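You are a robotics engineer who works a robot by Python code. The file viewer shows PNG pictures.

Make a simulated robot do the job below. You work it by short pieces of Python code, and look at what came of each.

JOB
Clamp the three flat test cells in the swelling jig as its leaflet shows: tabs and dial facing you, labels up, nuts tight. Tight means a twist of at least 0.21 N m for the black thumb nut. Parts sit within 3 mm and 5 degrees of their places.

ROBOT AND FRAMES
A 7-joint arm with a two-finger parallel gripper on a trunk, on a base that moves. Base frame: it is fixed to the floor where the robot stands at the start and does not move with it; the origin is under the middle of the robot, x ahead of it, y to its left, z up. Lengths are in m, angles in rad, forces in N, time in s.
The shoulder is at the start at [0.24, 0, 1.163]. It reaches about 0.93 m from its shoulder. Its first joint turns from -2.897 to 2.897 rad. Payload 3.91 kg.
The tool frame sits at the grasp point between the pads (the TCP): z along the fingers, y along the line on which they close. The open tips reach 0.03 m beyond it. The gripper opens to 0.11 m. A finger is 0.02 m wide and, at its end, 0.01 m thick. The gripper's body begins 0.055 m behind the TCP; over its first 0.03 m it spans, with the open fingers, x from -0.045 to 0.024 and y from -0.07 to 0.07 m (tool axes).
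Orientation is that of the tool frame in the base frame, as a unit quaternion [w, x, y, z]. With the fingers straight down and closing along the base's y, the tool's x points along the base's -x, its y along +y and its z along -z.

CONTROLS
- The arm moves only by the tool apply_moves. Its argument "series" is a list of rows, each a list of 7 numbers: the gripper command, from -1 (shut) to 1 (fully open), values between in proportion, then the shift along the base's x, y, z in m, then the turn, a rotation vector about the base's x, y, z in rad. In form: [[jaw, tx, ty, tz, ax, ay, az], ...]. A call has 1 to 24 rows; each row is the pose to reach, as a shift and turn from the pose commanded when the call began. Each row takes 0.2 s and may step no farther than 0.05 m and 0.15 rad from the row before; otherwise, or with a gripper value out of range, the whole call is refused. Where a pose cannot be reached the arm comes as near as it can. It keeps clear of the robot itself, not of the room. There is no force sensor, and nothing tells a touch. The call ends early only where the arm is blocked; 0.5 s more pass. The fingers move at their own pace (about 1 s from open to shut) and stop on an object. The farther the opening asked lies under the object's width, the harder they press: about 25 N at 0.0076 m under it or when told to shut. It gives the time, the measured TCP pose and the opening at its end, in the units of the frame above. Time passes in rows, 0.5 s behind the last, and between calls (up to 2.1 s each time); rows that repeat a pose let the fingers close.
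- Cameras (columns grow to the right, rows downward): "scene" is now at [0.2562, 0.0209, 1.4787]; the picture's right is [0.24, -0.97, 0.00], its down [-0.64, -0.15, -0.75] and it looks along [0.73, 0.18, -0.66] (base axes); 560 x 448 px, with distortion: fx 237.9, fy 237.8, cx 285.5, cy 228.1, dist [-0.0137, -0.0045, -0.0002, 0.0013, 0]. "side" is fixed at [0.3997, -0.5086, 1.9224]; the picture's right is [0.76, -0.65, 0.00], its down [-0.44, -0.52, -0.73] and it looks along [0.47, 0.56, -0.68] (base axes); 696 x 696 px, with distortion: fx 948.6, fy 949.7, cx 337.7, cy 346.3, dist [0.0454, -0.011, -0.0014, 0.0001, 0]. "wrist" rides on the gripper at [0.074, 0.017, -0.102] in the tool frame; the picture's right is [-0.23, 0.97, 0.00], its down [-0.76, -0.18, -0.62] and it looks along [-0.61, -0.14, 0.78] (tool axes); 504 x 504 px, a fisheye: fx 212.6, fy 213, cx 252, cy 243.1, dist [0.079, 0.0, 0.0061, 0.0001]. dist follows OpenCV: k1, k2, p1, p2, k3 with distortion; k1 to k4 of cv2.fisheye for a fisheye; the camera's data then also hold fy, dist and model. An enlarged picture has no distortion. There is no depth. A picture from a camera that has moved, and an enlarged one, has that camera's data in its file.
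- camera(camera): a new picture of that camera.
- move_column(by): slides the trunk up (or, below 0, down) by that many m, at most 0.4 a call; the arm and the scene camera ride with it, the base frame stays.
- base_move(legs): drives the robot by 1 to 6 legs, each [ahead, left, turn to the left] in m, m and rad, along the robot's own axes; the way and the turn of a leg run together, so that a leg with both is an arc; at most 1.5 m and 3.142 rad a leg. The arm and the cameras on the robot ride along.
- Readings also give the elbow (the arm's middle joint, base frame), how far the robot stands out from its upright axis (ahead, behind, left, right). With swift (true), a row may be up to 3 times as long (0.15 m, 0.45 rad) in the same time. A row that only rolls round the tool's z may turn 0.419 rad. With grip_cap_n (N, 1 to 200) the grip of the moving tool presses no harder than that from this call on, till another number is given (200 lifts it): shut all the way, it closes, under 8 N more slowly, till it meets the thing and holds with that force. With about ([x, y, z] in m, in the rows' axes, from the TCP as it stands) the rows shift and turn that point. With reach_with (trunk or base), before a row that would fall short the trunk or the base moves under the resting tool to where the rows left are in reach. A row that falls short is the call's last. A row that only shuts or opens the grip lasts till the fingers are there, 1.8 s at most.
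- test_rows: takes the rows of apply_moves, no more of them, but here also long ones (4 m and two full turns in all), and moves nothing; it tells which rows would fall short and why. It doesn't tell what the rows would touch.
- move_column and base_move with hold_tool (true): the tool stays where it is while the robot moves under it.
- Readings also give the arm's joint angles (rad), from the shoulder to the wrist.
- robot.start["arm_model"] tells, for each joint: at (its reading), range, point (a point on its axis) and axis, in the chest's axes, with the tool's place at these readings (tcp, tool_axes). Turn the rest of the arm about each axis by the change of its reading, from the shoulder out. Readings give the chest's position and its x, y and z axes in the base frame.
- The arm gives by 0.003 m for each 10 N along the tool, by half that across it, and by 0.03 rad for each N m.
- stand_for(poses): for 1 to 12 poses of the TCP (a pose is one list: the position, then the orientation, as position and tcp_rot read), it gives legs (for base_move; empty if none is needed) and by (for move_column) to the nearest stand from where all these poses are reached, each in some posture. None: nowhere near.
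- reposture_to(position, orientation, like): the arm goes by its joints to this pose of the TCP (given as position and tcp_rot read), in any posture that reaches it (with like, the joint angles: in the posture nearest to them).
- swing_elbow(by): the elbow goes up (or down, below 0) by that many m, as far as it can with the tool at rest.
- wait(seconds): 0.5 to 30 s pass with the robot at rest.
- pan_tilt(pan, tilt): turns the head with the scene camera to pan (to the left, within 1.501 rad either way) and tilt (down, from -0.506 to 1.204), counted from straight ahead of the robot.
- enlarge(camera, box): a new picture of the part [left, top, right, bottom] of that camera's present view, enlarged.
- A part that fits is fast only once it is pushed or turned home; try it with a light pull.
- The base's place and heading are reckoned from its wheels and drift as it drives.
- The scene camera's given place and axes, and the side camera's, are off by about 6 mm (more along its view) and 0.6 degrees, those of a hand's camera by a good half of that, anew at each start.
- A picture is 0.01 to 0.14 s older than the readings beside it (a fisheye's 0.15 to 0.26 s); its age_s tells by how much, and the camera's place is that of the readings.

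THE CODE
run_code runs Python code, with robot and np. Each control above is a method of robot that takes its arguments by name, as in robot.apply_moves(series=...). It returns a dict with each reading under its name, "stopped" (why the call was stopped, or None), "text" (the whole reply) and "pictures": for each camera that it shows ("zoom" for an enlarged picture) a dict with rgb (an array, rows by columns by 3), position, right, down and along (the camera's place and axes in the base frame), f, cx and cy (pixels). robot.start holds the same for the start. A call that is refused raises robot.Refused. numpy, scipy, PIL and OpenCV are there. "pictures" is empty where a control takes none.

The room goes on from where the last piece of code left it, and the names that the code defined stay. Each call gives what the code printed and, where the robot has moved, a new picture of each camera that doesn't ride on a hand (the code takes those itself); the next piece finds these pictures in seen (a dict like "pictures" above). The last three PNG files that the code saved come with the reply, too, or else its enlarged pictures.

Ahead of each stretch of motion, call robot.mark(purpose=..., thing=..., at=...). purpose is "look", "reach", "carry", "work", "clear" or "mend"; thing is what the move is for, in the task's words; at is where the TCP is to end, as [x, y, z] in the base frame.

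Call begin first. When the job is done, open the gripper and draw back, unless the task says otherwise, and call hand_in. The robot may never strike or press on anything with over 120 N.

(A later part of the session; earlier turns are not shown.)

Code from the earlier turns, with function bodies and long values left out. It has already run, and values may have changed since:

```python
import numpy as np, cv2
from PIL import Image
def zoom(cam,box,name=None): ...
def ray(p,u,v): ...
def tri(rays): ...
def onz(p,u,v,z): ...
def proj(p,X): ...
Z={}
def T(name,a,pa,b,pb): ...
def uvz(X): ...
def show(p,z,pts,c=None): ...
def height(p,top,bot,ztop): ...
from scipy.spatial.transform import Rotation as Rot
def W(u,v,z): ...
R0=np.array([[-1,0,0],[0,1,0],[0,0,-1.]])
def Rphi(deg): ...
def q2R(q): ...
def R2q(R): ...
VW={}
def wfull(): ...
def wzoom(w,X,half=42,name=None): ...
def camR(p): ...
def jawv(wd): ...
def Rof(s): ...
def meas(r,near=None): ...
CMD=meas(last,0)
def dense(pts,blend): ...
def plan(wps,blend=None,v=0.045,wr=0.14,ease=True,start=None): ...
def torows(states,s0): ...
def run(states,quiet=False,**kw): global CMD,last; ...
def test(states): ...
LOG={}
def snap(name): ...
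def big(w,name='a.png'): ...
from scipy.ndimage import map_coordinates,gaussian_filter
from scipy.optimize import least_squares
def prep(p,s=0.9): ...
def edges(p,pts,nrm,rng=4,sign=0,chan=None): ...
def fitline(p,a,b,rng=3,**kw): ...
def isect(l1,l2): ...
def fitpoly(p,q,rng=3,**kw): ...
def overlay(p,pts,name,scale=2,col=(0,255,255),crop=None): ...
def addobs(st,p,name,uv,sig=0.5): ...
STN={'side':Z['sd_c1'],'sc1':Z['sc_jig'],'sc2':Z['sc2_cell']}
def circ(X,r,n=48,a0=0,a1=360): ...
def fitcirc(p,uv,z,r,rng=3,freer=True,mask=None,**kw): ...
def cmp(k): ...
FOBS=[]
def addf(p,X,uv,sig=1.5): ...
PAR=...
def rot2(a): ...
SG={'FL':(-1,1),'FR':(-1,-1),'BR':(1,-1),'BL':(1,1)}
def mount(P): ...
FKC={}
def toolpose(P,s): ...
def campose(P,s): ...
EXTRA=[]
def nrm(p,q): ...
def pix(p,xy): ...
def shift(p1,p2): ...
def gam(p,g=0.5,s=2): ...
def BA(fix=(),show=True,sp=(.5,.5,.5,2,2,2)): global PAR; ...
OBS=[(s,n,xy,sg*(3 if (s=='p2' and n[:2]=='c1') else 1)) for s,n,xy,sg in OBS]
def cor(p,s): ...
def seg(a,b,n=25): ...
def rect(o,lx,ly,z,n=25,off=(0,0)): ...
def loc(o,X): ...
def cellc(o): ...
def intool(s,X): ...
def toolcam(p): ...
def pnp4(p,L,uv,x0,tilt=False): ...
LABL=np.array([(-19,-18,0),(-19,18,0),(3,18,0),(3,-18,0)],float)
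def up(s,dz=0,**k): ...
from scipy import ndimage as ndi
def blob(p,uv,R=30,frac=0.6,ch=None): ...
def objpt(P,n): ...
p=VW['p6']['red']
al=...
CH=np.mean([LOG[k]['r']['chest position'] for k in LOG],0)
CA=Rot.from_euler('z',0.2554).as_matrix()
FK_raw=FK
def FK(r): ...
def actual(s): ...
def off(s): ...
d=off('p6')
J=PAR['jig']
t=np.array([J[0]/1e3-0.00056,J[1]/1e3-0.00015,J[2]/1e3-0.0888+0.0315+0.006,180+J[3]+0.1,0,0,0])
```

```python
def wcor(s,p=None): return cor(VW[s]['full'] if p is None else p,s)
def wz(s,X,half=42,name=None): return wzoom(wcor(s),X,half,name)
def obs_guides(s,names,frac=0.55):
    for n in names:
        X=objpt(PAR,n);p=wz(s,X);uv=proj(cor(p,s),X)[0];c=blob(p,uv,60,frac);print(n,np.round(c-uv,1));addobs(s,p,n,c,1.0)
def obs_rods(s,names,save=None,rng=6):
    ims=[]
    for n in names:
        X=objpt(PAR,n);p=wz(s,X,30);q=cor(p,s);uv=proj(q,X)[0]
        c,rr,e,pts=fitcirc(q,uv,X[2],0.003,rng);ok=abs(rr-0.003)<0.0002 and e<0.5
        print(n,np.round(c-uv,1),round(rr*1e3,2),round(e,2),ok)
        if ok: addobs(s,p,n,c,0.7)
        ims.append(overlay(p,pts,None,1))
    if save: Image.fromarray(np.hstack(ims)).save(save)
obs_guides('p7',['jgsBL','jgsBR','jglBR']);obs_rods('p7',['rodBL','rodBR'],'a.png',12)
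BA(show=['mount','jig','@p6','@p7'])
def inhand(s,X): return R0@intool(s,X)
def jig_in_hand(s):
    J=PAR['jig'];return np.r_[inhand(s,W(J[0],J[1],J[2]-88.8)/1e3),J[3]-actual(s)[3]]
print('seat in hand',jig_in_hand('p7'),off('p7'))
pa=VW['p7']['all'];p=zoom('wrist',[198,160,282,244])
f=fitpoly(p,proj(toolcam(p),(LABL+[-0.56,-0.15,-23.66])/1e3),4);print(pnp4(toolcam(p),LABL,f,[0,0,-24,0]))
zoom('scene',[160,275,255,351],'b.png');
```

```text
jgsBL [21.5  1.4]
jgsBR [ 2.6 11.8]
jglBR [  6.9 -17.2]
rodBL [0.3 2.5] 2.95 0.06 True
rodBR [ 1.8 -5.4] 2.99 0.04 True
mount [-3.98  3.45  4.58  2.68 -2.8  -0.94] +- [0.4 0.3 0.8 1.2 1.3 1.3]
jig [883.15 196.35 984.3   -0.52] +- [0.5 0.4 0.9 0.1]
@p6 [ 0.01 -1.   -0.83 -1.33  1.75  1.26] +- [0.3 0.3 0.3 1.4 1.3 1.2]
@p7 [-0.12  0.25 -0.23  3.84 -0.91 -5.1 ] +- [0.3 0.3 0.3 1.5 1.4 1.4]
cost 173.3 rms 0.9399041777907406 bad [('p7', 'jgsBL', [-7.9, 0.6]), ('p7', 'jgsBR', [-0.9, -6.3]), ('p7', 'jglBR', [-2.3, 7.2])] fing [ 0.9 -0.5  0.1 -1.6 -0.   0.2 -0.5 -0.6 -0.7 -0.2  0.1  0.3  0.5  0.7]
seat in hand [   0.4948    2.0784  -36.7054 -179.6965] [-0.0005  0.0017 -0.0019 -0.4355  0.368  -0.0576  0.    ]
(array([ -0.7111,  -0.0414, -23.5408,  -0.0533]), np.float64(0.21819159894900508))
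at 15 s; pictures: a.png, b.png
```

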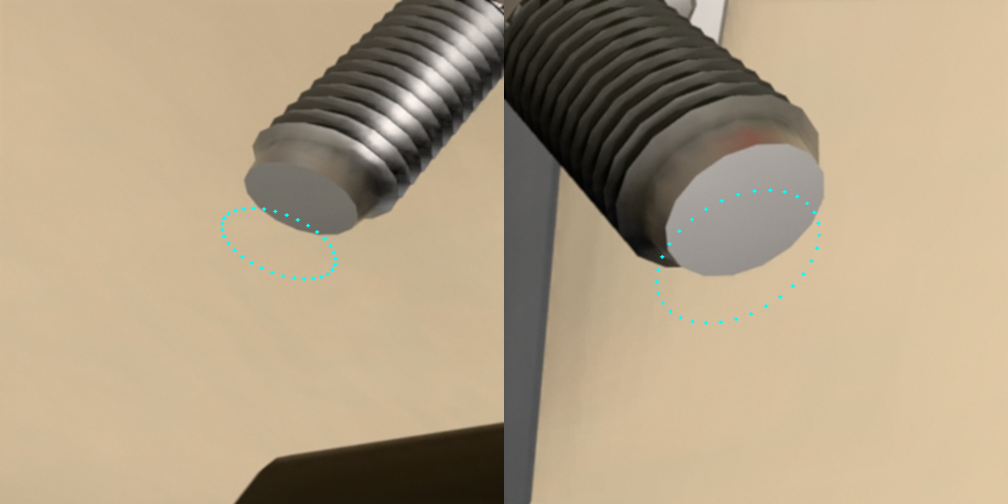

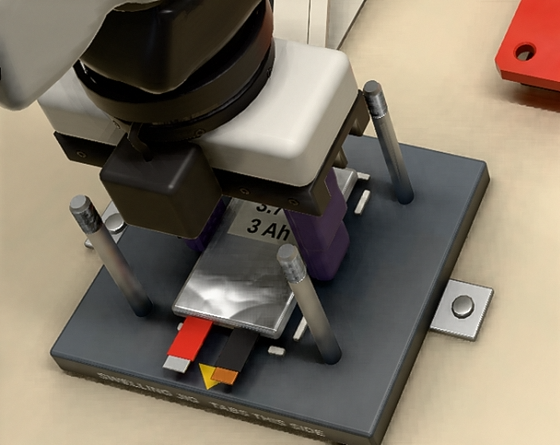

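```python
OBS=[o for o in OBS if o[0]!='p7'];PAR['@p7']=np.zeros(6);BA(show=False)
for p,n,uv in [(VW['p7']['L'],'jgsBL',(322,233)),(VW['p7']['R'],'jgsBR',(221,251)),(VW['p7']['R'],'jglBR',(281,343))]:
    c=blob(p,uv,60,0.55);print(n,c-uv,c-proj(cor(p,'p7'),objpt(PAR,n))[0]);addobs('p7',p,n,c,1.0)
ims=[]
for n,uv in [('rodBL',(303,198)),('rodBR',(241,209))]:
    X=objpt(PAR,n);p=wz('p7',X,30);q=cor(p,'p7')
    c,rr,e,pts=fitcirc(q,uv,X[2],0.003,8);print(n,c-uv,rr,e,p['f']);ims.append(overlay(p,pts,None,1));addobs('p7',p,n,c,1.5)
Image.fromarray(np.hstack(ims)).save('a.png')
BA(show=['mount','jig','@p6','@p7','guide'])
print('seat in hand',jig_in_hand('p7'),off('p7'))
```

```text
jgsBL [-1.2343  0.8364] [  6.7078 -19.3938]
jgsBR [-0.4461 -0.0978] [  7.3581 -19.1726]
jglBR [ 1.7554 -0.5547] [  6.2602 -21.7975]
rodBL [-1.6122  0.9331] 0.002836568002891283 0.11134154946633953 1100.0
rodBR [-1.3025  2.7741] 0.0028328408463869376 0.31106013233256213 1302.7
mount [-3.61  3.25  4.36  1.24 -4.29 -1.39] +- [0.4 0.3 0.8 1.2 1.3 1.3]
jig [883.95 196.26 983.83  -0.67] +- [0.5 0.3 0.9 0.1]
guide [42.22 21.49 30.05 27.22 86.53] +- [0.1 0.1 0.1 0.1 0.2]
@p6 [ 0.61 -0.9  -1.49 -0.38  0.27 -1.17] +- [0.3 0.3 0.3 1.3 1.3 1.2]
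@p7 [-0.99  0.6   1.35  0.32  2.81  0.73] +- [0.3 0.3 0.3 1.4 1.4 1.5]
cost 93.9 rms 0.5528957072546931 bad [] fing [ 0.8 -0.5  0.1 -1.6  0.1  0.2 -0.3 -0.5 -0.4 -0.3  0.2  0.4  0.6  0.8]
seat in hand [  -1.2181    2.6444  -38.7503 -180.1754] [-0.0012  0.0023 -0.0004 -0.1021  0.2299  0.2034  0.    ]
at 15 s; pictures: a.png
```

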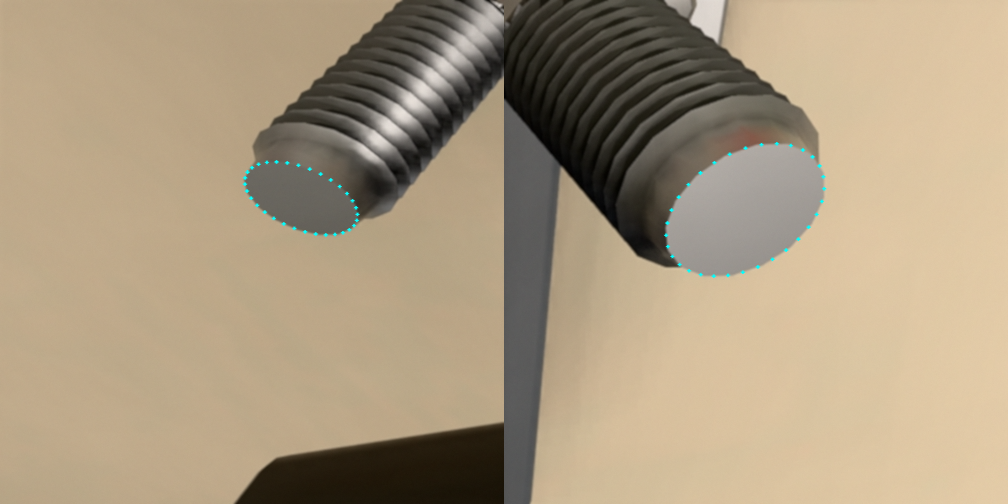

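```python
last=robot.wait(seconds=0.5)
w=snap('p8');PAR['@p8']=np.zeros(6);cmp('p8')
VW['p8']['L']=zoom('wrist',[150,120,234,204]);VW['p8']['R']=zoom('wrist',[230,100,314,184])
for p,n,uv in [(VW['p8']['L'],'jgsBL',(320,240)),(VW['p8']['R'],'jgsBR',(220,256)),(VW['p8']['R'],'jglBR',(281,350))]:
    c=blob(p,uv,60,0.55);print(n,c,c-proj(cor(p,'p8'),objpt(PAR,n))[0])
Image.fromarray(np.hstack([VW['p8']['L']['rgb'],VW['p8']['R']['rgb']])).save('a.png')
```

```text
p8 fk [-0.5  1.5 -1.7] [ 3.   0.9 -2.5] | tcp [-0.4  0.3 -0.8] [ 0.3  2.  -3.3] | cam [-1.4  2.5 -1.7] [ 1.4  0.7 -1.4] |
jgsBL [318.3533 240.5656] [ 3.0397 -5.5778]
jgsBR [222.7237 256.9014] [ 8.0477 -5.9875]
jglBR [285.5452 349.569 ] [ 8.0288 -7.0867]
at 15 s; pictures: scene, side, a.png
```

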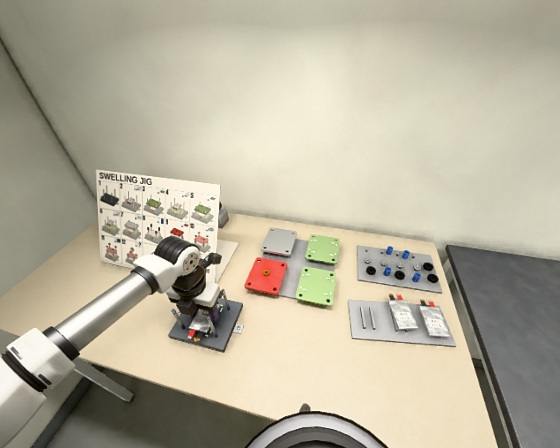

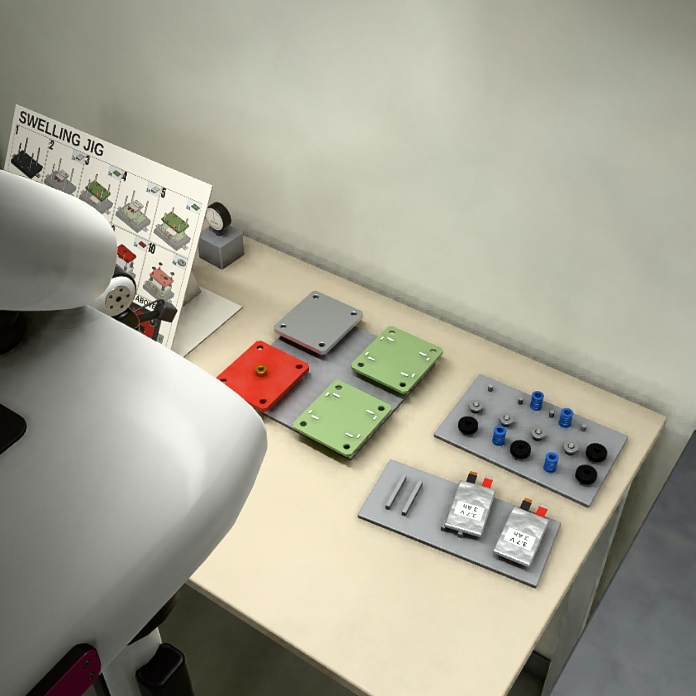

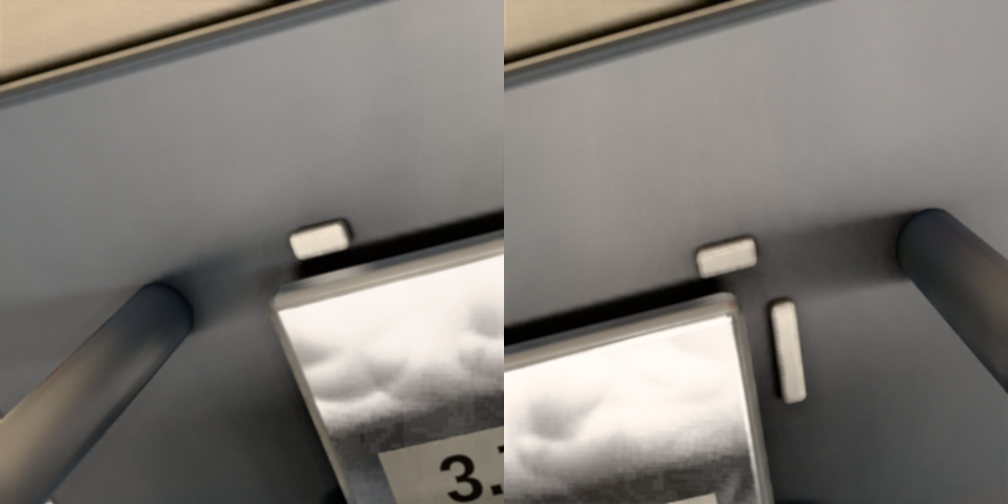

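```python
for p,n,uv in [(VW['p8']['L'],'jgsBL',(320,240)),(VW['p8']['R'],'jgsBR',(222,256)),(VW['p8']['R'],'jglBR',(285,350))]:
    addobs('p8',p,n,blob(p,uv,60,0.55),1.0)
SP={s:(1.5,1.5,1.5,3,3,6) for s in ['p1','p4','p6','p7']}
src=None
def BA(fix=(),show=True,sp=(.5,.5,.5,1.5,1.5,1.5)):
    global PAR
    keys=[k for k in PAR if k not in fix];sz=np.cumsum([0]+[len(PAR[k]) for k in keys])
    def un(x): P=dict(PAR);P.update({k:x[sz[i]:sz[i+1]] for i,k in enumerate(keys)});return P
    def rob(r): return np.sign(r)*np.sqrt(8*(np.sqrt(1+r*r/4)-1))
    ss=sorted({o[0] for o in OBS});nn=sorted({o[1] for o in OBS});si=[ss.index(o[0]) for o in OBS];ni=[nn.index(o[1]) for o in OBS]
    XY=np.array([o[2] for o in OBS]);SGm=np.array([o[3] for o in OBS])[:,None]
    def res(x):
        P=un(x);C=[campose(P,s) for s in ss];X=np.array([objpt(P,n) for n in nn])
        c=np.einsum('nji,nj->ni',np.array([a[1] for a in C])[si],X[ni]-np.array([a[0] for a in C])[si])
        out=[rob(((c[:,:2]/c[:,2:]-XY)/SGm).ravel())]
        t,Rm=mount(P)
        for Xf,xy,sg in FOBS:
            c=Rm.T@(Xf*[P['fing'][0]/1e3,1,P['fing'][1]/1e3]+[0,np.sign(Xf[1])*P['fing'][2]/1e3,0]-t);out.append((c[:2]/c[2]-xy)/sg)
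        out.append(P['mount']/[3,3,3,6,6,6]);out.append((P['fing']-[10,30,0.5])/[1,0.5,1])
        for k in keys:
            if k[0]=='@': out.append(P[k]/([8,8,8,15,15,15] if k[1:] in STN else np.array(SP.get(k[1:],sp))))
        for f in EXTRA: out.append(np.atleast_1d(f(P)))
        return np.concatenate(out)
    s=least_squares(res,np.concatenate([PAR[k] for k in keys]),method='lm')
    PAR=un(s.x);sd=np.sqrt(np.diag(np.linalg.pinv(s.jac.T@s.jac)))
    if show:
        for i,k in enumerate(keys):
            if show is True or k in show: print(k,np.round(PAR[k],2),'+-',np.round(sd[sz[i]:sz[i+1]],1))
        rr=s.fun[:2*len(OBS)].reshape(-1,2);print('cost',round(s.cost,1),'rms',round(np.sqrt((rr**2).mean()),2),'bad',[(o[0],o[1],np.round(e,1).tolist()) for o,e in zip(OBS,rr) if np.abs(e).max()>2.5])
BA(show=False)
def obs_rods(s,names,save=None,rng=6,half=30):
    ims=[]
    for n in names:
        X=objpt(PAR,n);p=wz(s,X,half);q=cor(p,s);uv=proj(q,X)[0]
        c,rr,e,pts=fitcirc(q,uv,X[2],0.0029,rng);c,rr,e,pts=fitcirc(q,c,X[2],0.0029,3)
        ok=abs(rr-0.00293)<0.0002 and e<0.5
        print(n,np.round(c-uv,1),round(rr*1e3,2),round(e,2),ok)
        if ok: addobs(s,p,n,c,1.0)
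        ims.append(overlay(p,pts,None,1))
    if save: Image.fromarray(np.hstack(ims)).save(save)
obs_rods('p8',['rodBL','rodBR'],'a.png',12)
BA()
print('seat in hand',jig_in_hand('p8'),off('p8'))
```

```text
rodBL [0.1 3.9] 2.96 0.11 True
rodBR [-3.4  8.5] 2.97 0.3 True
mount [-3.14  3.28  3.85  1.46 -5.03 -2.88] +- [0.4 0.3 0.8 1.1 1.2 1.3]
lab [22.07 36.06] +- [0.1 0.1]
fing [ 9.82 29.9   0.92] +- [0.1 0.5 0.3]
jig [884.73 195.41 985.06  -0.74] +- [0.5 0.4 0.9 0.1]
g1 [1043.58  -71.09  908.02   -0.93] +- [0.4 0.5 1.  0.1]
g2 [1193.27  -73.62  908.41   -0.95] +- [0.7 0.6 1.1 0.2]
red [1046.23   78.96  910.74   -0.95] +- [0.5 0.5 1.  0.1]
gy [1195.91   76.32  911.44   -0.87] +- [0.7 0.7 1.1 0.2]
c1 [ 972.21 -210.8   903.36  100.94    0.04   -0.04] +- [0.4 0.4 1.  0.2 0.4 0.3]
c2 [ 998.9  -303.46  903.26   12.67    0.12    0.22] +- [0.5 0.4 1.  0.2 0.5 0.3]
c3 [ 994.53 -378.6   903.42    5.8     0.13    0.06] +- [0.7 0.4 1.2 0.2 0.5 0.4]
@side [  2.4    4.6   -0.6   -0.37   2.11 -10.51] +- [1.4 1.3 1.6 1.1 0.9 1.4]
@sc1 [  8.11   5.72   3.26   6.81   5.03 -11.37] +- [1.2 2.4 2.1 2.3 1.8 2.2]
@sc2 [ 2.7   4.24  0.    5.82  3.5  -1.36] +- [0.8 1.3 1.1 1.7 1.2 1.6]
@p0 [-0.17 -0.2  -0.11  0.3   0.86 -0.18] +- [0.5 0.4 0.5 1.1 1.3 1. ]
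@p1 [  0.33  -2.54   1.41   0.27   0.65 -15.43] +- [0.7 0.6 0.6 2.4 2.6 1.9]
@p2 [ 0.17  0.53 -0.06 -0.81 -0.62  1.63] +- [0.4 0.4 0.4 1.3 1.5 1.2]
@p3 [0. 0. 0. 0. 0. 0.] +- [0.5 0.5 0.5 1.5 1.5 1.5]
@p4 [ 0.73  0.35  0.68  0.03 -0.07  0.9 ] +- [0.4 0.4 0.6 2.9 2.9 3.7]
guide [42.18 21.5  30.11 27.25 86.52] +- [0.1 0.1 0.1 0.1 0.2]
@p6 [ 1.17 -1.53 -0.97  0.05 -0.57 -4.02] +- [0.4 0.4 0.4 1.4 1.4 1.4]
@p7 [-0.43 -0.02  2.09 -0.26  2.9  -1.43] +- [0.4 0.4 0.4 1.7 1.4 2. ]
@p8 [-0.25  0.03 -0.2   0.34  1.66 -0.4 ] +- [0.4 0.4 0.4 1.2 1.1 1.2]
cost 56.6 rms 0.51 bad []
seat in hand [  -1.3893    2.7176  -35.9755 -180.1868] [-0.0007  0.0016 -0.0019 -0.1666  0.2135  0.139   0.    ]
at 15 s; pictures: a.png
```

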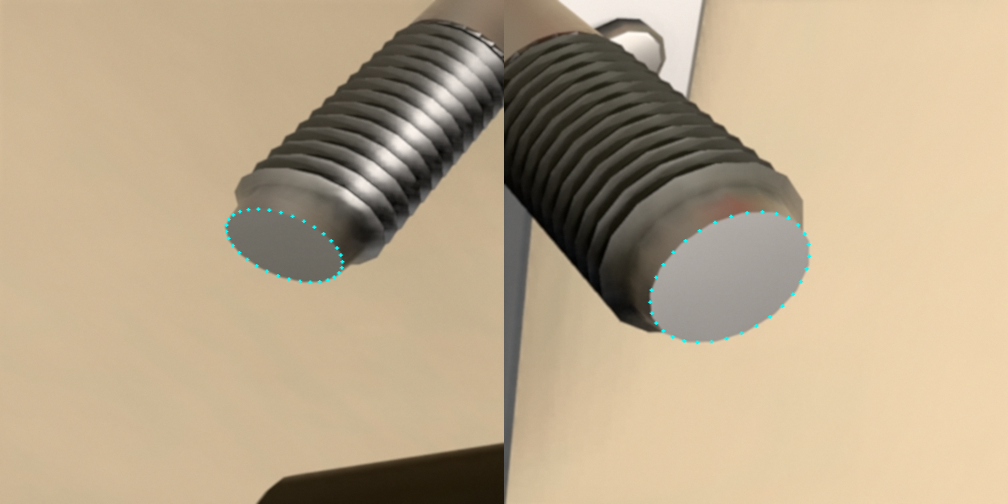

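```python
def plan(wps,blend=None,v=0.045,wr=0.14,soft=True,start=None,easein=True):
    s0=CMD if start is None else start
    pts=[s0]+[np.array(p,float) for p in wps]
    if blend is None: blend=[0.04]*len(wps)
    D=dense(pts,blend); d=np.diff(D,axis=0)
    c=np.maximum(np.linalg.norm(d[:,:3],axis=1)/v,np.radians(np.linalg.norm(d[:,3:6],axis=1))/wr)+1e-9
    S=np.r_[0,np.cumsum(c)];L=S[-1]
    for n in range(1,200):
        wt=np.ones(n)
        if n>=3:
            wt[-1]=0.4
            if easein: wt[0]=0.55
        if n>=6: wt[-2]=0.8
        if wt.sum()>=L: break
    if soft: wt=np.r_[wt,0.02]
    s=np.cumsum(wt)/wt.sum()*L
    return [np.array([np.interp(x,S,D[:,k]) for k in range(7)]) for x in s]
def cell_in_hand(seed=(0,0,-24)):
    p=zoom('wrist',[198,160,282,244]);f=fitpoly(p,proj(toolcam(p),(LABL+seed)/1e3),5);f=fitpoly(p,f,2.5);x,e=pnp4(toolcam(p),LABL,f,[0,0,-24,0]);print('cell in hand',x,round(e,2));return x
def hand2uv(d,ph): return np.r_[rot2(ph)@d[:2],d[2]]
ch=cell_in_hand((-1.2,-0.3,-23.2));sh=jig_in_hand('p8')
d=hand2uv(sh[:3]-ch[:3]+[0,0,7.9],CMD[3]);print(d)
t=CMD.copy();t[:2]+=d[:2]/1e3;t[2]-=0.001;t[3]+=(sh[3]+180-ch[3])
run(plan([t]))
w=snap('p9');PAR['@p9']=np.zeros(6);cmp('p9')
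VW['p9']['all']=zoom('wrist',[165,115,325,275],'a.png')
def obs_guides(s,names,frac=0.55):
    for n in names:
        X=objpt(PAR,n);p=wz(s,X);uv=proj(cor(p,s),X)[0]
        g=gaussian_filter(prep(p).mean(0),4);u0,v0=int(uv[0]),int(uv[1]);sub=g[v0-14:v0+15,u0-14:u0+15];k=np.unravel_index(sub.argmax(),sub.shape)
        c=blob(p,(u0-14+k[1],v0-14+k[0]),70,frac);c=blob(p,c,70,frac);ok=np.linalg.norm(c-uv)<25;print(n,np.round(c-uv,1),ok)
        if ok: addobs(s,p,n,c,1.0)
obs_guides('p9',['jgsBL','jgsBR','jglBR']);BA(show=False);obs_rods('p9',['rodBL','rodBR'],'b.png',12);BA(show=['jig','@p9','mount'])
ch=cell_in_hand(ch[:3]);sh=jig_in_hand('p9');print(sh,off('p9'))
```

```text
cell in hand [ -1.2338   0.0596 -22.6769   0.0118] 0.28
[ 0.1375 -2.659  -5.3986]
t 15.7 meas [  0.8837   0.1938   0.9326 179.4184   0.1294   0.0975   0.0493] 
  err mm [-0.6  0.  -0.6] deg [0.01 0.13 0.1 ] q [-1.897, 1.627, 1.674, 2.145, 1.583, 1.456, -0.248]
p9 fk [-0.6  0.6 -1.4] [ 4.   1.3 -1.2] | tcp [-0.6  0.  -0.6] [2.3 1.7 0.1] | cam [-1.2  1.2 -2.1] [2.  0.8 0. ] |
jgsBL [ 8.6 -7.7] True
jgsBR [13.4 -9. ] True
jglBR [ 14.1 -11.3] True
rodBL [-1.8  2.3] 2.98 0.09 True
rodBR [1.1 6.3] 2.97 0.28 True
mount [-2.96  3.37  3.77  1.83 -5.84 -2.54] +- [0.4 0.3 0.8 1.  1.1 1.3]
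jig [885.11 194.83 985.39  -0.78] +- [0.5 0.3 0.9 0.1]
@p9 [-0.71  0.92 -0.3   0.28  1.24  0.34] +- [0.3 0.3 0.3 1.1 1.  1.1]
cost 64.7 rms 0.52 bad []
cell in hand [ -1.3346   0.0862 -22.5225   0.0016] 0.27
[  -2.0218    0.7461  -34.8229 -180.1361] [-0.0011  0.0017 -0.0017 -0.0505  0.2615  0.1363  0.    ]
at 16 s; pictures: scene, side, a.png, b.png
```

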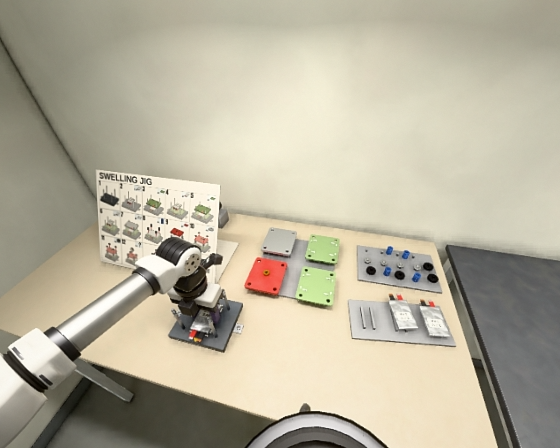

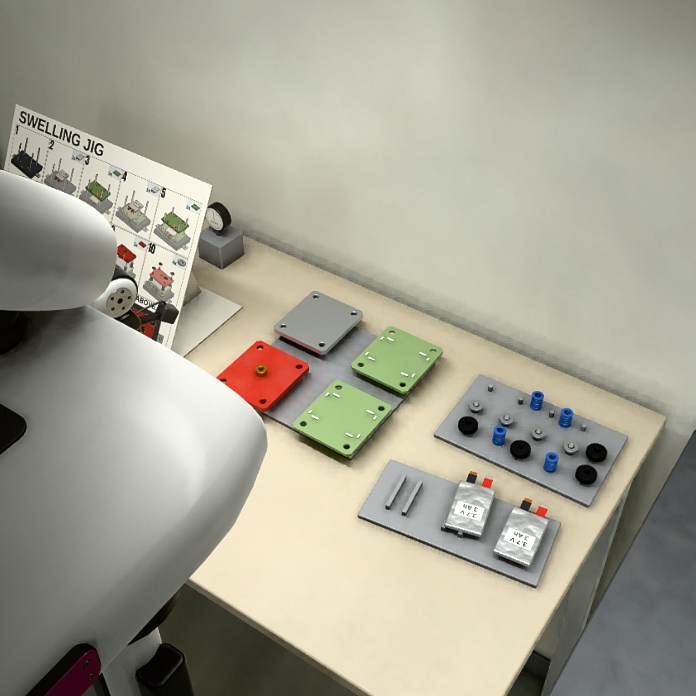

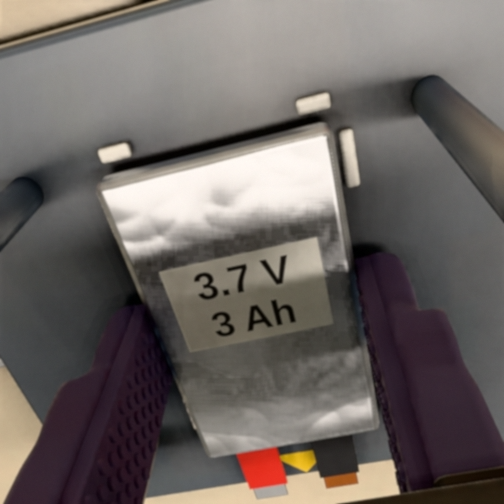

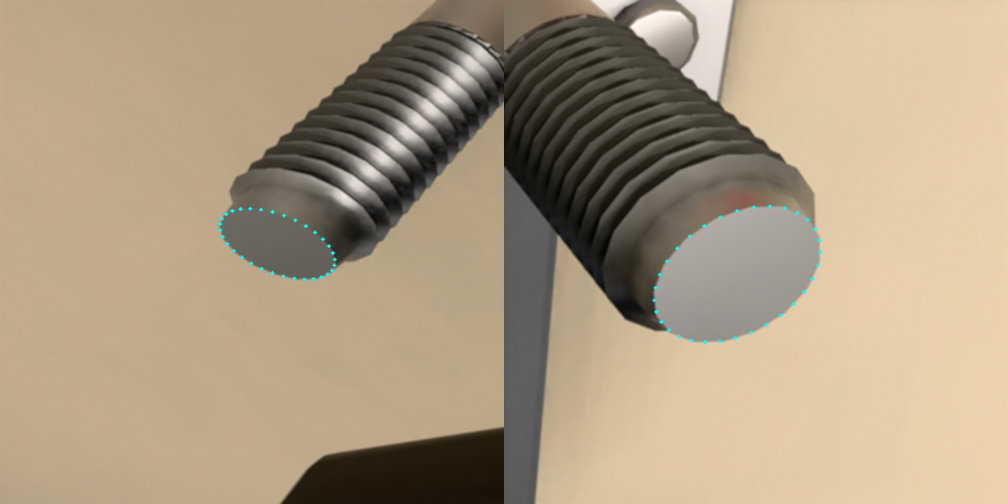

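```python
d=hand2uv(sh[:3]-ch[:3]+[0,0,7.9],CMD[3]);print(d)
t=CMD.copy();t[:2]+=d[:2]/1e3;t[3]+=-0.1
t1=up(t,-0.0012);t2=up(t,d[2]/1e3-0.0003)
run([t1,up(t2,0.0006),t2])
w=snap('p10');PAR['@p10']=np.zeros(6);cmp('p10')
VW['p10']['all']=zoom('wrist',[165,115,325,275],'a.png')
obs_guides('p10',['jgsBL','jgsBR']);BA(show=False);obs_rods('p10',['rodBL','rodBR'],None,12);BA(show=['jig','@p10','mount'])
ch=cell_in_hand(ch[:3]);sh=jig_in_hand('p10');print(sh,off('p10'))
zoom('scene',[172,305,232,353],'b.png');
```

```text
[ 0.6804 -0.6669 -4.4004]
t 16.4 meas [  0.8846   0.1951   0.9279 179.4184   0.0318   0.2269   0.0493] 
  err mm [-0.4  2.  -0.6] deg [0.11 0.03 0.23] q [-1.892, 1.623, 1.681, 2.14, 1.588, 1.454, -0.248]
p10 fk [-0.3  1.4 -0. ] [2.9 3.4 0.3] | tcp [-0.4  2.  -0.6] [0.6 4.  1.9] | cam [-0.4  2.1  0. ] [1.7 2.1 1.8] |
jgsBL [-5.2 -0.4] True
jgsBR [-6.1 -0.8] True
rodBL [ 4.8 -5.6] 2.92 0.08 True
rodBR [-11.    0.2] 2.94 0.28 True
mount [-2.94  3.4   3.76  2.03 -5.86 -2.62] +- [0.4 0.3 0.8 1.  1.1 1.2]
jig [885.15 195.02 985.27  -0.79] +- [0.5 0.3 0.9 0.1]
@p10 [ 0.11 -0.56  0.41  0.75  0.57  0.75] +- [0.3 0.3 0.3 1.1 1.  1.1]
cost 67.2 rms 0.52 bad []
cell in hand [ -1.3546   0.095  -22.5002   0.012 ] 0.28
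[  -0.6109   -0.9868  -32.3895 -180.1592] [-0.0003  0.0008  0.0004  0.0585  0.2161  0.2145  0.    ]
at 16 s; pictures: scene, side, a.png, b.png
```

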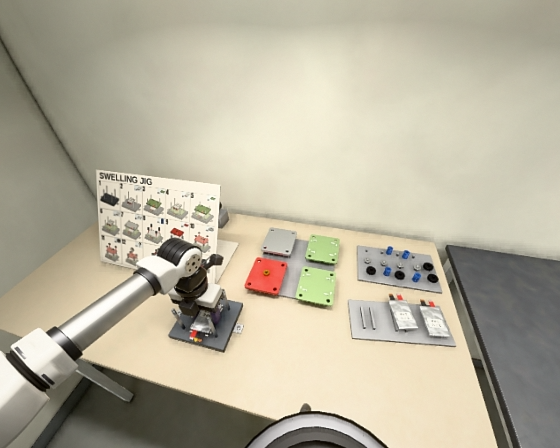

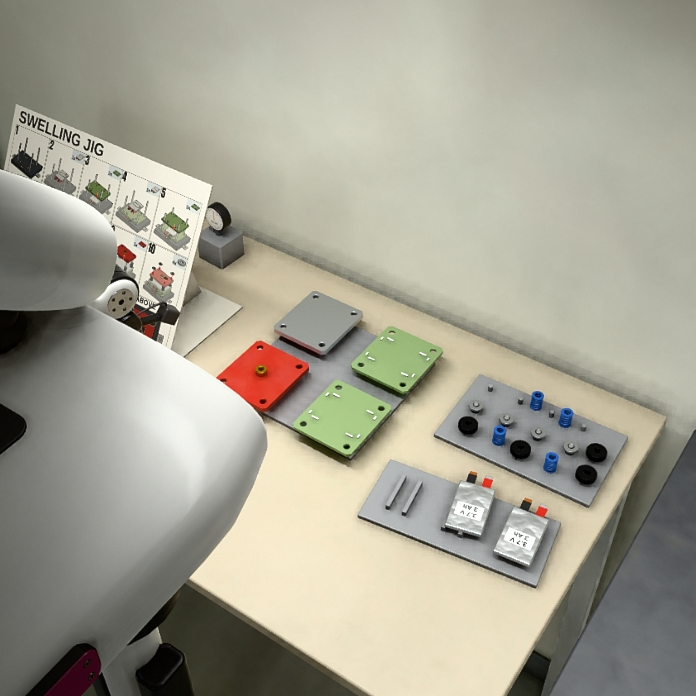

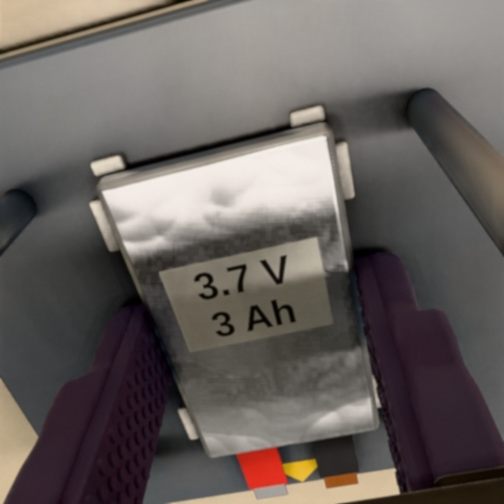

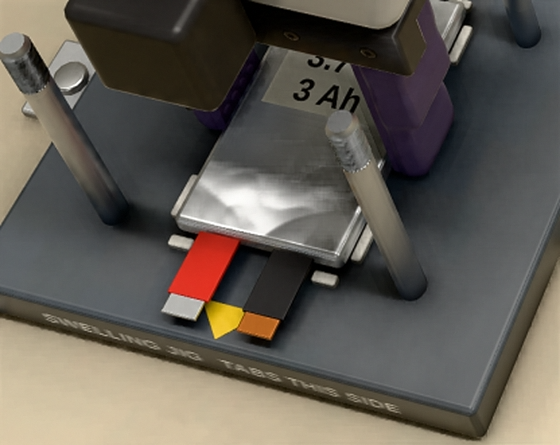

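```python
t=CMD.copy();t[0]-=0.0006;t[1]+=0.0008
run([t,up(t,-0.0018),up(t,-0.0022)])
w=snap('p11');PAR['@p11']=np.zeros(6);cmp('p11')
VW['p11']['all']=zoom('wrist',[165,115,325,275],'a.png')
obs_guides('p11',['jgsBL','jgsBR']);BA(show=False);obs_rods('p11',['rodBL','rodBR'],None,12);BA(show=['jig','@p11','mount'])
ch=cell_in_hand(ch[:3]);sh=jig_in_hand('p11');print(sh,off('p11'))
zoom('scene',[172,305,232,353],'b.png');
```

```text
t 17.1 meas [  0.8857   0.1945   0.9282 179.3048   0.2269  -0.0321   0.0493] 
  err mm [1.4 0.6 1.9] deg [-0.01  0.23 -0.03] q [-1.894, 1.62, 1.684, 2.14, 1.592, 1.449, -0.246]
p11 fk [0.4 0.8 0.5] [ 1.7 -0.5 -0.1] | tcp [1.4 0.6 1.9] [ 4.  -0.6 -0.1] | cam [-0.1  1.8  0.7] [ 1.1 -0.8  2.6] |
jgsBL [-4.4 -3.5] True
jgsBR [-1.8 -5.1] True
rodBL [-0.6  3.6] 2.97 0.08 True
rodBR [-0.2 10.5] 2.98 0.31 True
mount [-2.86  3.43  3.77  2.24 -6.34 -2.55] +- [0.4 0.3 0.8 0.9 1.  1.2]
jig [885.3  195.04 985.39  -0.8 ] +- [0.4 0.3 0.9 0.1]
@p11 [-0.35 -0.24 -0.35  0.33  2.08  0.5 ] +- [0.2 0.2 0.2 1.1 1.  1.1]
cost 70.1 rms 0.52 bad []
cell in hand [ -1.3811   0.1029 -22.4614   0.0039] 0.31
[  -0.929    -0.3978  -29.8589 -180.1382] [0.     0.0007 0.0002 0.0245 0.1464 0.0808 0.    ]
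at 17 s; pictures: scene, side, a.png, b.png
```

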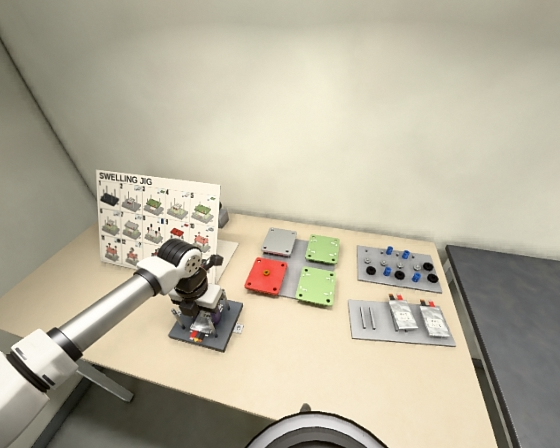

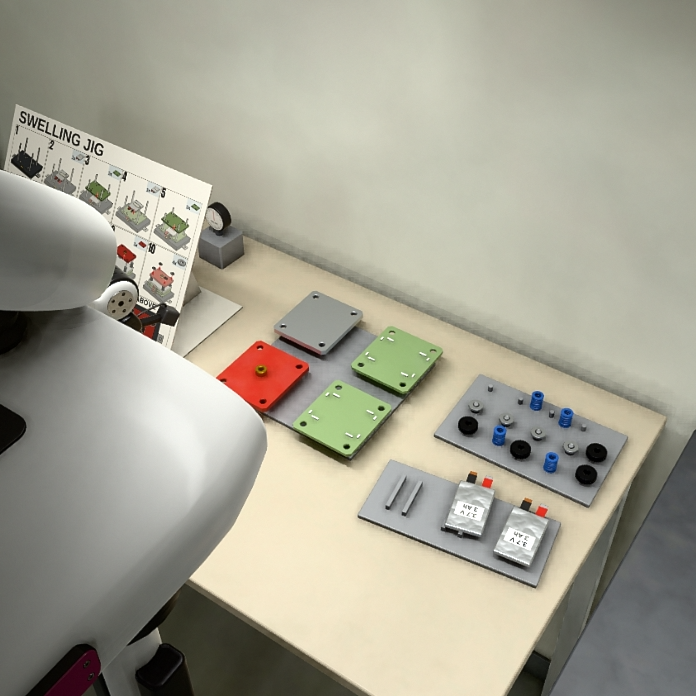

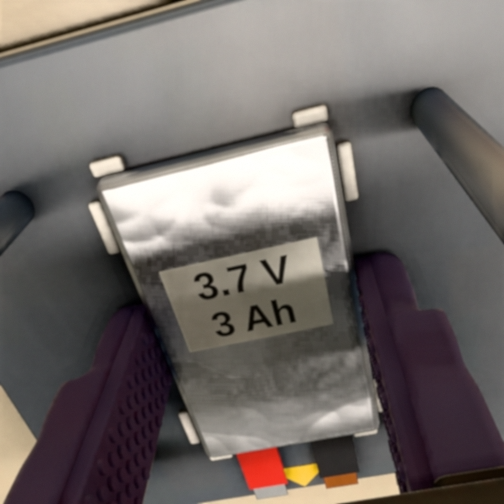

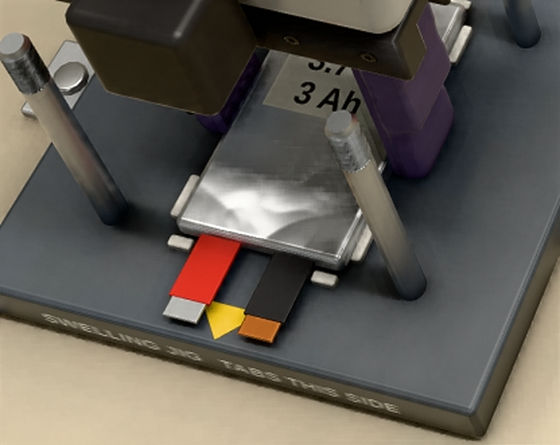

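```python
OFFS=np.array([-0.0005,0.0013,-0.0012,0,0,0,0])
print({k:np.round(PAR[k],2) for k in ['g1','g2','red','gy','c2','c3']})
def pose(u,v,z,ph,w): return np.array([u/1e3,v/1e3,z/1e3,ph,0,0,w])-OFFS
g=PAR['g1'];G=pose(g[0],g[1],g[2]-5+30,180+g[3],0.11)
robot.mark(purpose='clear',thing='first test cell',at=W(CMD[0],CMD[1],1.0).tolist())
run([up(CMD,w=0.066)],quiet=True)
robot.mark(purpose='reach',thing='first green plate',at=W(*G[:3]).tolist())
st=plan([up(CMD,z=1.045,w=0.095),up(G,z=1.01),up(G,0.02)],[0.05,0.06],soft=False)
st=st+plan([G],v=0.012,start=st[-1],easein=False)
print(len(st));run(st)
w=snap('p12');PAR['@p12']=np.zeros(6);cmp('p12');big(w)
Z['sc_cell1']=zoom('scene',[172,300,238,353],'b.png');
```

```text
{'g1': array([1043.85,  -71.51,  908.43,   -0.98]), 'g2': array([1193.52,  -74.15,  908.82,   -1.  ]), 'red': array([1046.66,   78.5 ,  911.12,   -1.  ]), 'gy': array([1196.29,   75.74,  911.88,   -0.91]), 'c2': array([ 999.07, -303.74,  903.52,   12.65,    0.16,    0.27]), 'c3': array([ 994.6 , -378.87,  903.74,    5.75,    0.16,    0.07])}
15
t 21.3 meas [  1.0441  -0.0731   0.9343 178.9638  -0.1134   0.0164   0.1096] 
  err mm [-0.3 -0.3 -0.3] deg [-0.05 -0.11  0.02] q [-1.082, 1.707, 1.724, 2.032, 1.513, 1.374, -0.929]
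p12 fk [-0.7  0.8 -2.1] [-1.2  1.9 -0.9] | tcp [-0.3 -0.3 -0.3] [-2.   0.3 -0.9] | cam [-0.8  1.7 -0.9] [-2.5  1.4 -1.9] |
at 21 s; pictures: scene, side, a.png, b.png
```

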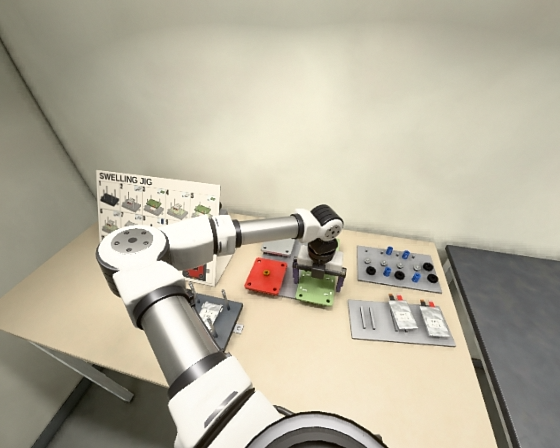

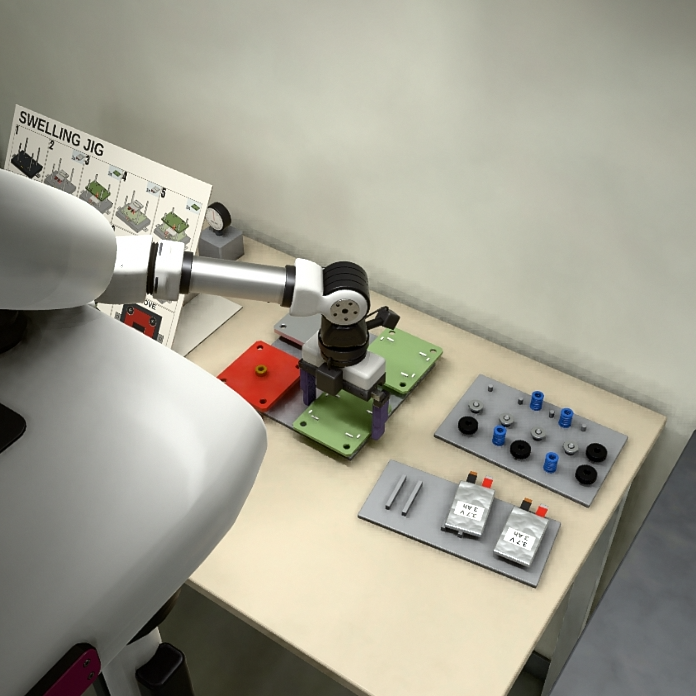

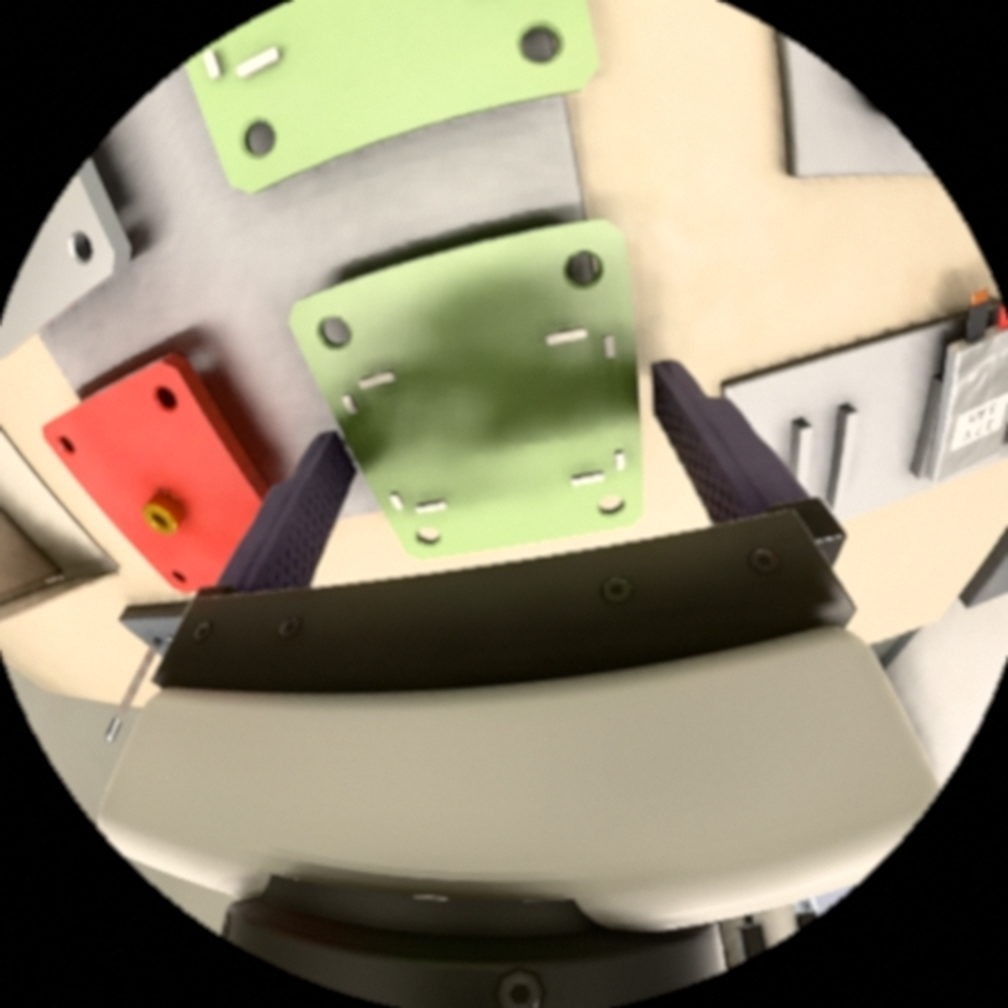

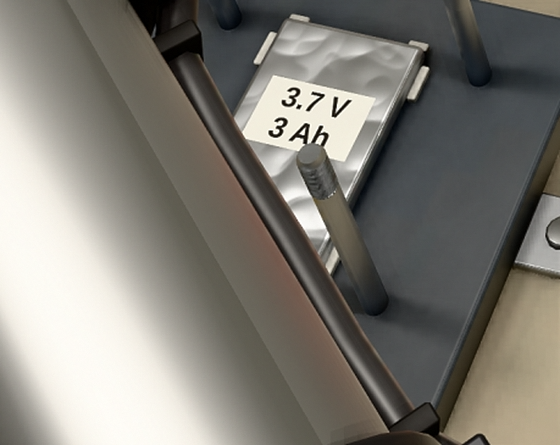

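```python
def fitcirc2(p,X,r,rng=14,step=0.5,**kw):
    # coarse search of the circle's image shift by edge strength, then refine
    G=prep(p,1.0);C=proj(p,circ(X,r,48));tg=np.roll(C,-1,0)-np.roll(C,1,0);tg/=np.linalg.norm(tg,axis=1)[:,None];n=np.stack([tg[:,1],-tg[:,0]],1)
    dx=np.arange(-rng,rng+.01,1.0);D=np.stack(np.meshgrid(dx,dx),-1).reshape(-1,2);Q=C[None]+D[:,None]
    g=0
    for k in range(3):
        a=map_coordinates(G[k],[(Q+n)[...,1],(Q+n)[...,0]],order=1,mode='nearest');b=map_coordinates(G[k],[(Q-n)[...,1],(Q-n)[...,0]],order=1,mode='nearest');g=g+(a-b)**2
    sc=np.minimum(np.sqrt(g),kw.pop('cap',14)).mean(1);uv=proj(p,X)[0]+D[sc.argmax()]
    return fitcirc(p,uv,X[2],r,1.5,**kw)
def obs_holes(s,names,save=None,rng=14,half=30,add=True):
    ims=[];out={}
    for n in names:
        X=objpt(PAR,n);p=wz(s,X,half);q=cor(p,s);uv=proj(q,X)[0]
        c,rr,e,pts=fitcirc2(q,X,0.0057,rng);ok=abs(rr-0.0057)<0.0002 and e<0.5
        print(n,np.round(c-uv,1),round(rr*1e3,2),round(e,2),ok)
        if ok and add: addobs(s,p,n,c,0.8)
        ims.append(overlay(p,pts,None,1)[102:402,102:402] if np.abs(c-252).max()<60 else cv2.resize(overlay(p,pts,None,1),(300,300)))
    if save: Image.fromarray(np.hstack(ims)).save(save)
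obs_holes('p12',['g1FL','g1FR','g1BL','g1BR','g2FL','g2FR'],'a.png')
```

```text
g1FL [2.1 1. ] 5.74 0.15 True
g1FR [-1.4  1. ] 5.72 0.11 True
g1BL [6.3 4.4] 5.74 0.13 True
g1BR [-0.4  6.8] 5.73 0.12 True
g2FL [8.  5.7] 5.7 0.09 True
g2FR [-0.5 11.9] 5.71 0.12 True
at 21 s; pictures: a.png
```

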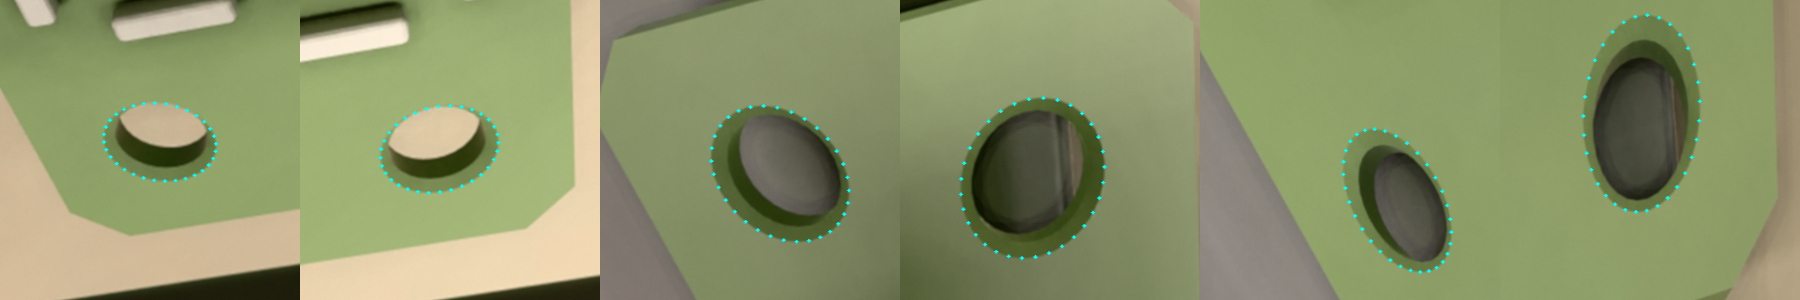

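```python
obs_holes('p12',['redBR','redBL','gyFR'],'a.png')
BA(show=['mount','g1','g2','red','gy','jig','@p12'])
g=PAR['g1'];print(inhand('p12',W(*g[:3])/1e3),g[3]-actual('p12')[3],off('p12'))
```

```text
redBR [6.3 4. ] 5.72 0.12 True
redBL [4.9 2.4] 5.69 0.13 True
gyFR [5.5 2.1] 5.66 0.08 True
mount [-2.86  3.41  3.53  1.73 -5.62 -2.31] +- [0.4 0.2 0.8 0.8 0.9 1.1]
jig [885.28 195.09 985.53  -0.84] +- [0.4 0.3 0.8 0.1]
g1 [1043.78  -71.58  908.34   -1.03] +- [0.3 0.3 0.8 0.1]
g2 [1193.75  -74.28  908.35   -1.03] +- [0.3 0.4 0.8 0.1]
red [1046.52   78.38  911.26   -1.03] +- [0.4 0.3 0.8 0.1]
gy [1196.35   75.61  911.65   -0.94] +- [0.4 0.5 0.9 0.2]
@p12 [ 0.43  0.06  0.33 -0.59 -1.24  0.24] +- [0.3 0.3 0.3 1.  1.1 0.9]
cost 73.0 rms 0.52 bad []
[  0.3218  -0.56   -24.4666] -180.00551227648782 [-0.0002  0.0007 -0.0018 -0.0377 -0.1183  0.0517  0.    ]
at 21 s; pictures: a.png
```

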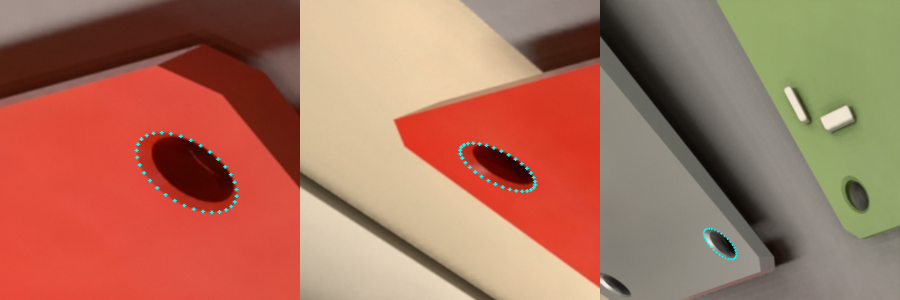

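```python
OFFS=np.array([-0.0004,0.0010,-0.0012,0,0,0,0])
run([up(CMD,w=0)],grip_cap_n=30)
J=PAR['jig']
H=pose(J[0],J[1],J[2]+4+5+24.5,90+J[3],0)
robot.mark(purpose='carry',thing='first green plate',at=W(H[0],H[1],0.934).tolist())
st=plan([up(CMD,z=1.045),up(H,0.028),H],[0.09,0.025])
print(len(st));run(st)
w=snap('p13');PAR['@p13']=np.zeros(6);cmp('p13');big(w)
zoom('scene',[150,265,250,345],'b.png');
```

```text
t 22.5 meas [  1.0441  -0.0731   0.9341 178.9638  -0.1134   0.0164   0.1017] 
  err mm [-0.3 -0.3 -0.5] deg [-0.05 -0.11  0.02] q [-1.082, 1.707, 1.724, 2.032, 1.513, 1.374, -0.929]
16
t 26.0 meas [ 0.8855  0.1955  1.0214 89.5537 -0.2743 -0.2073  0.1017] 
  err mm [-0.2  1.4  1.2] deg [ 0.39 -0.27 -0.21] q [-1.892, 1.59, 1.412, 2.128, 1.468, 1.691, 1.323]
p13 fk [-0.1 -0.1 -2.1] [-2.9 -3.6  4.9] | tcp [-0.2  1.4  1.2] [-4.8 -3.6  6.8] | cam [-0.1  0.8 -1.8] [-2.8 -4.2  7.3] |
at 26 s; pictures: scene, side, a.png, b.png
```

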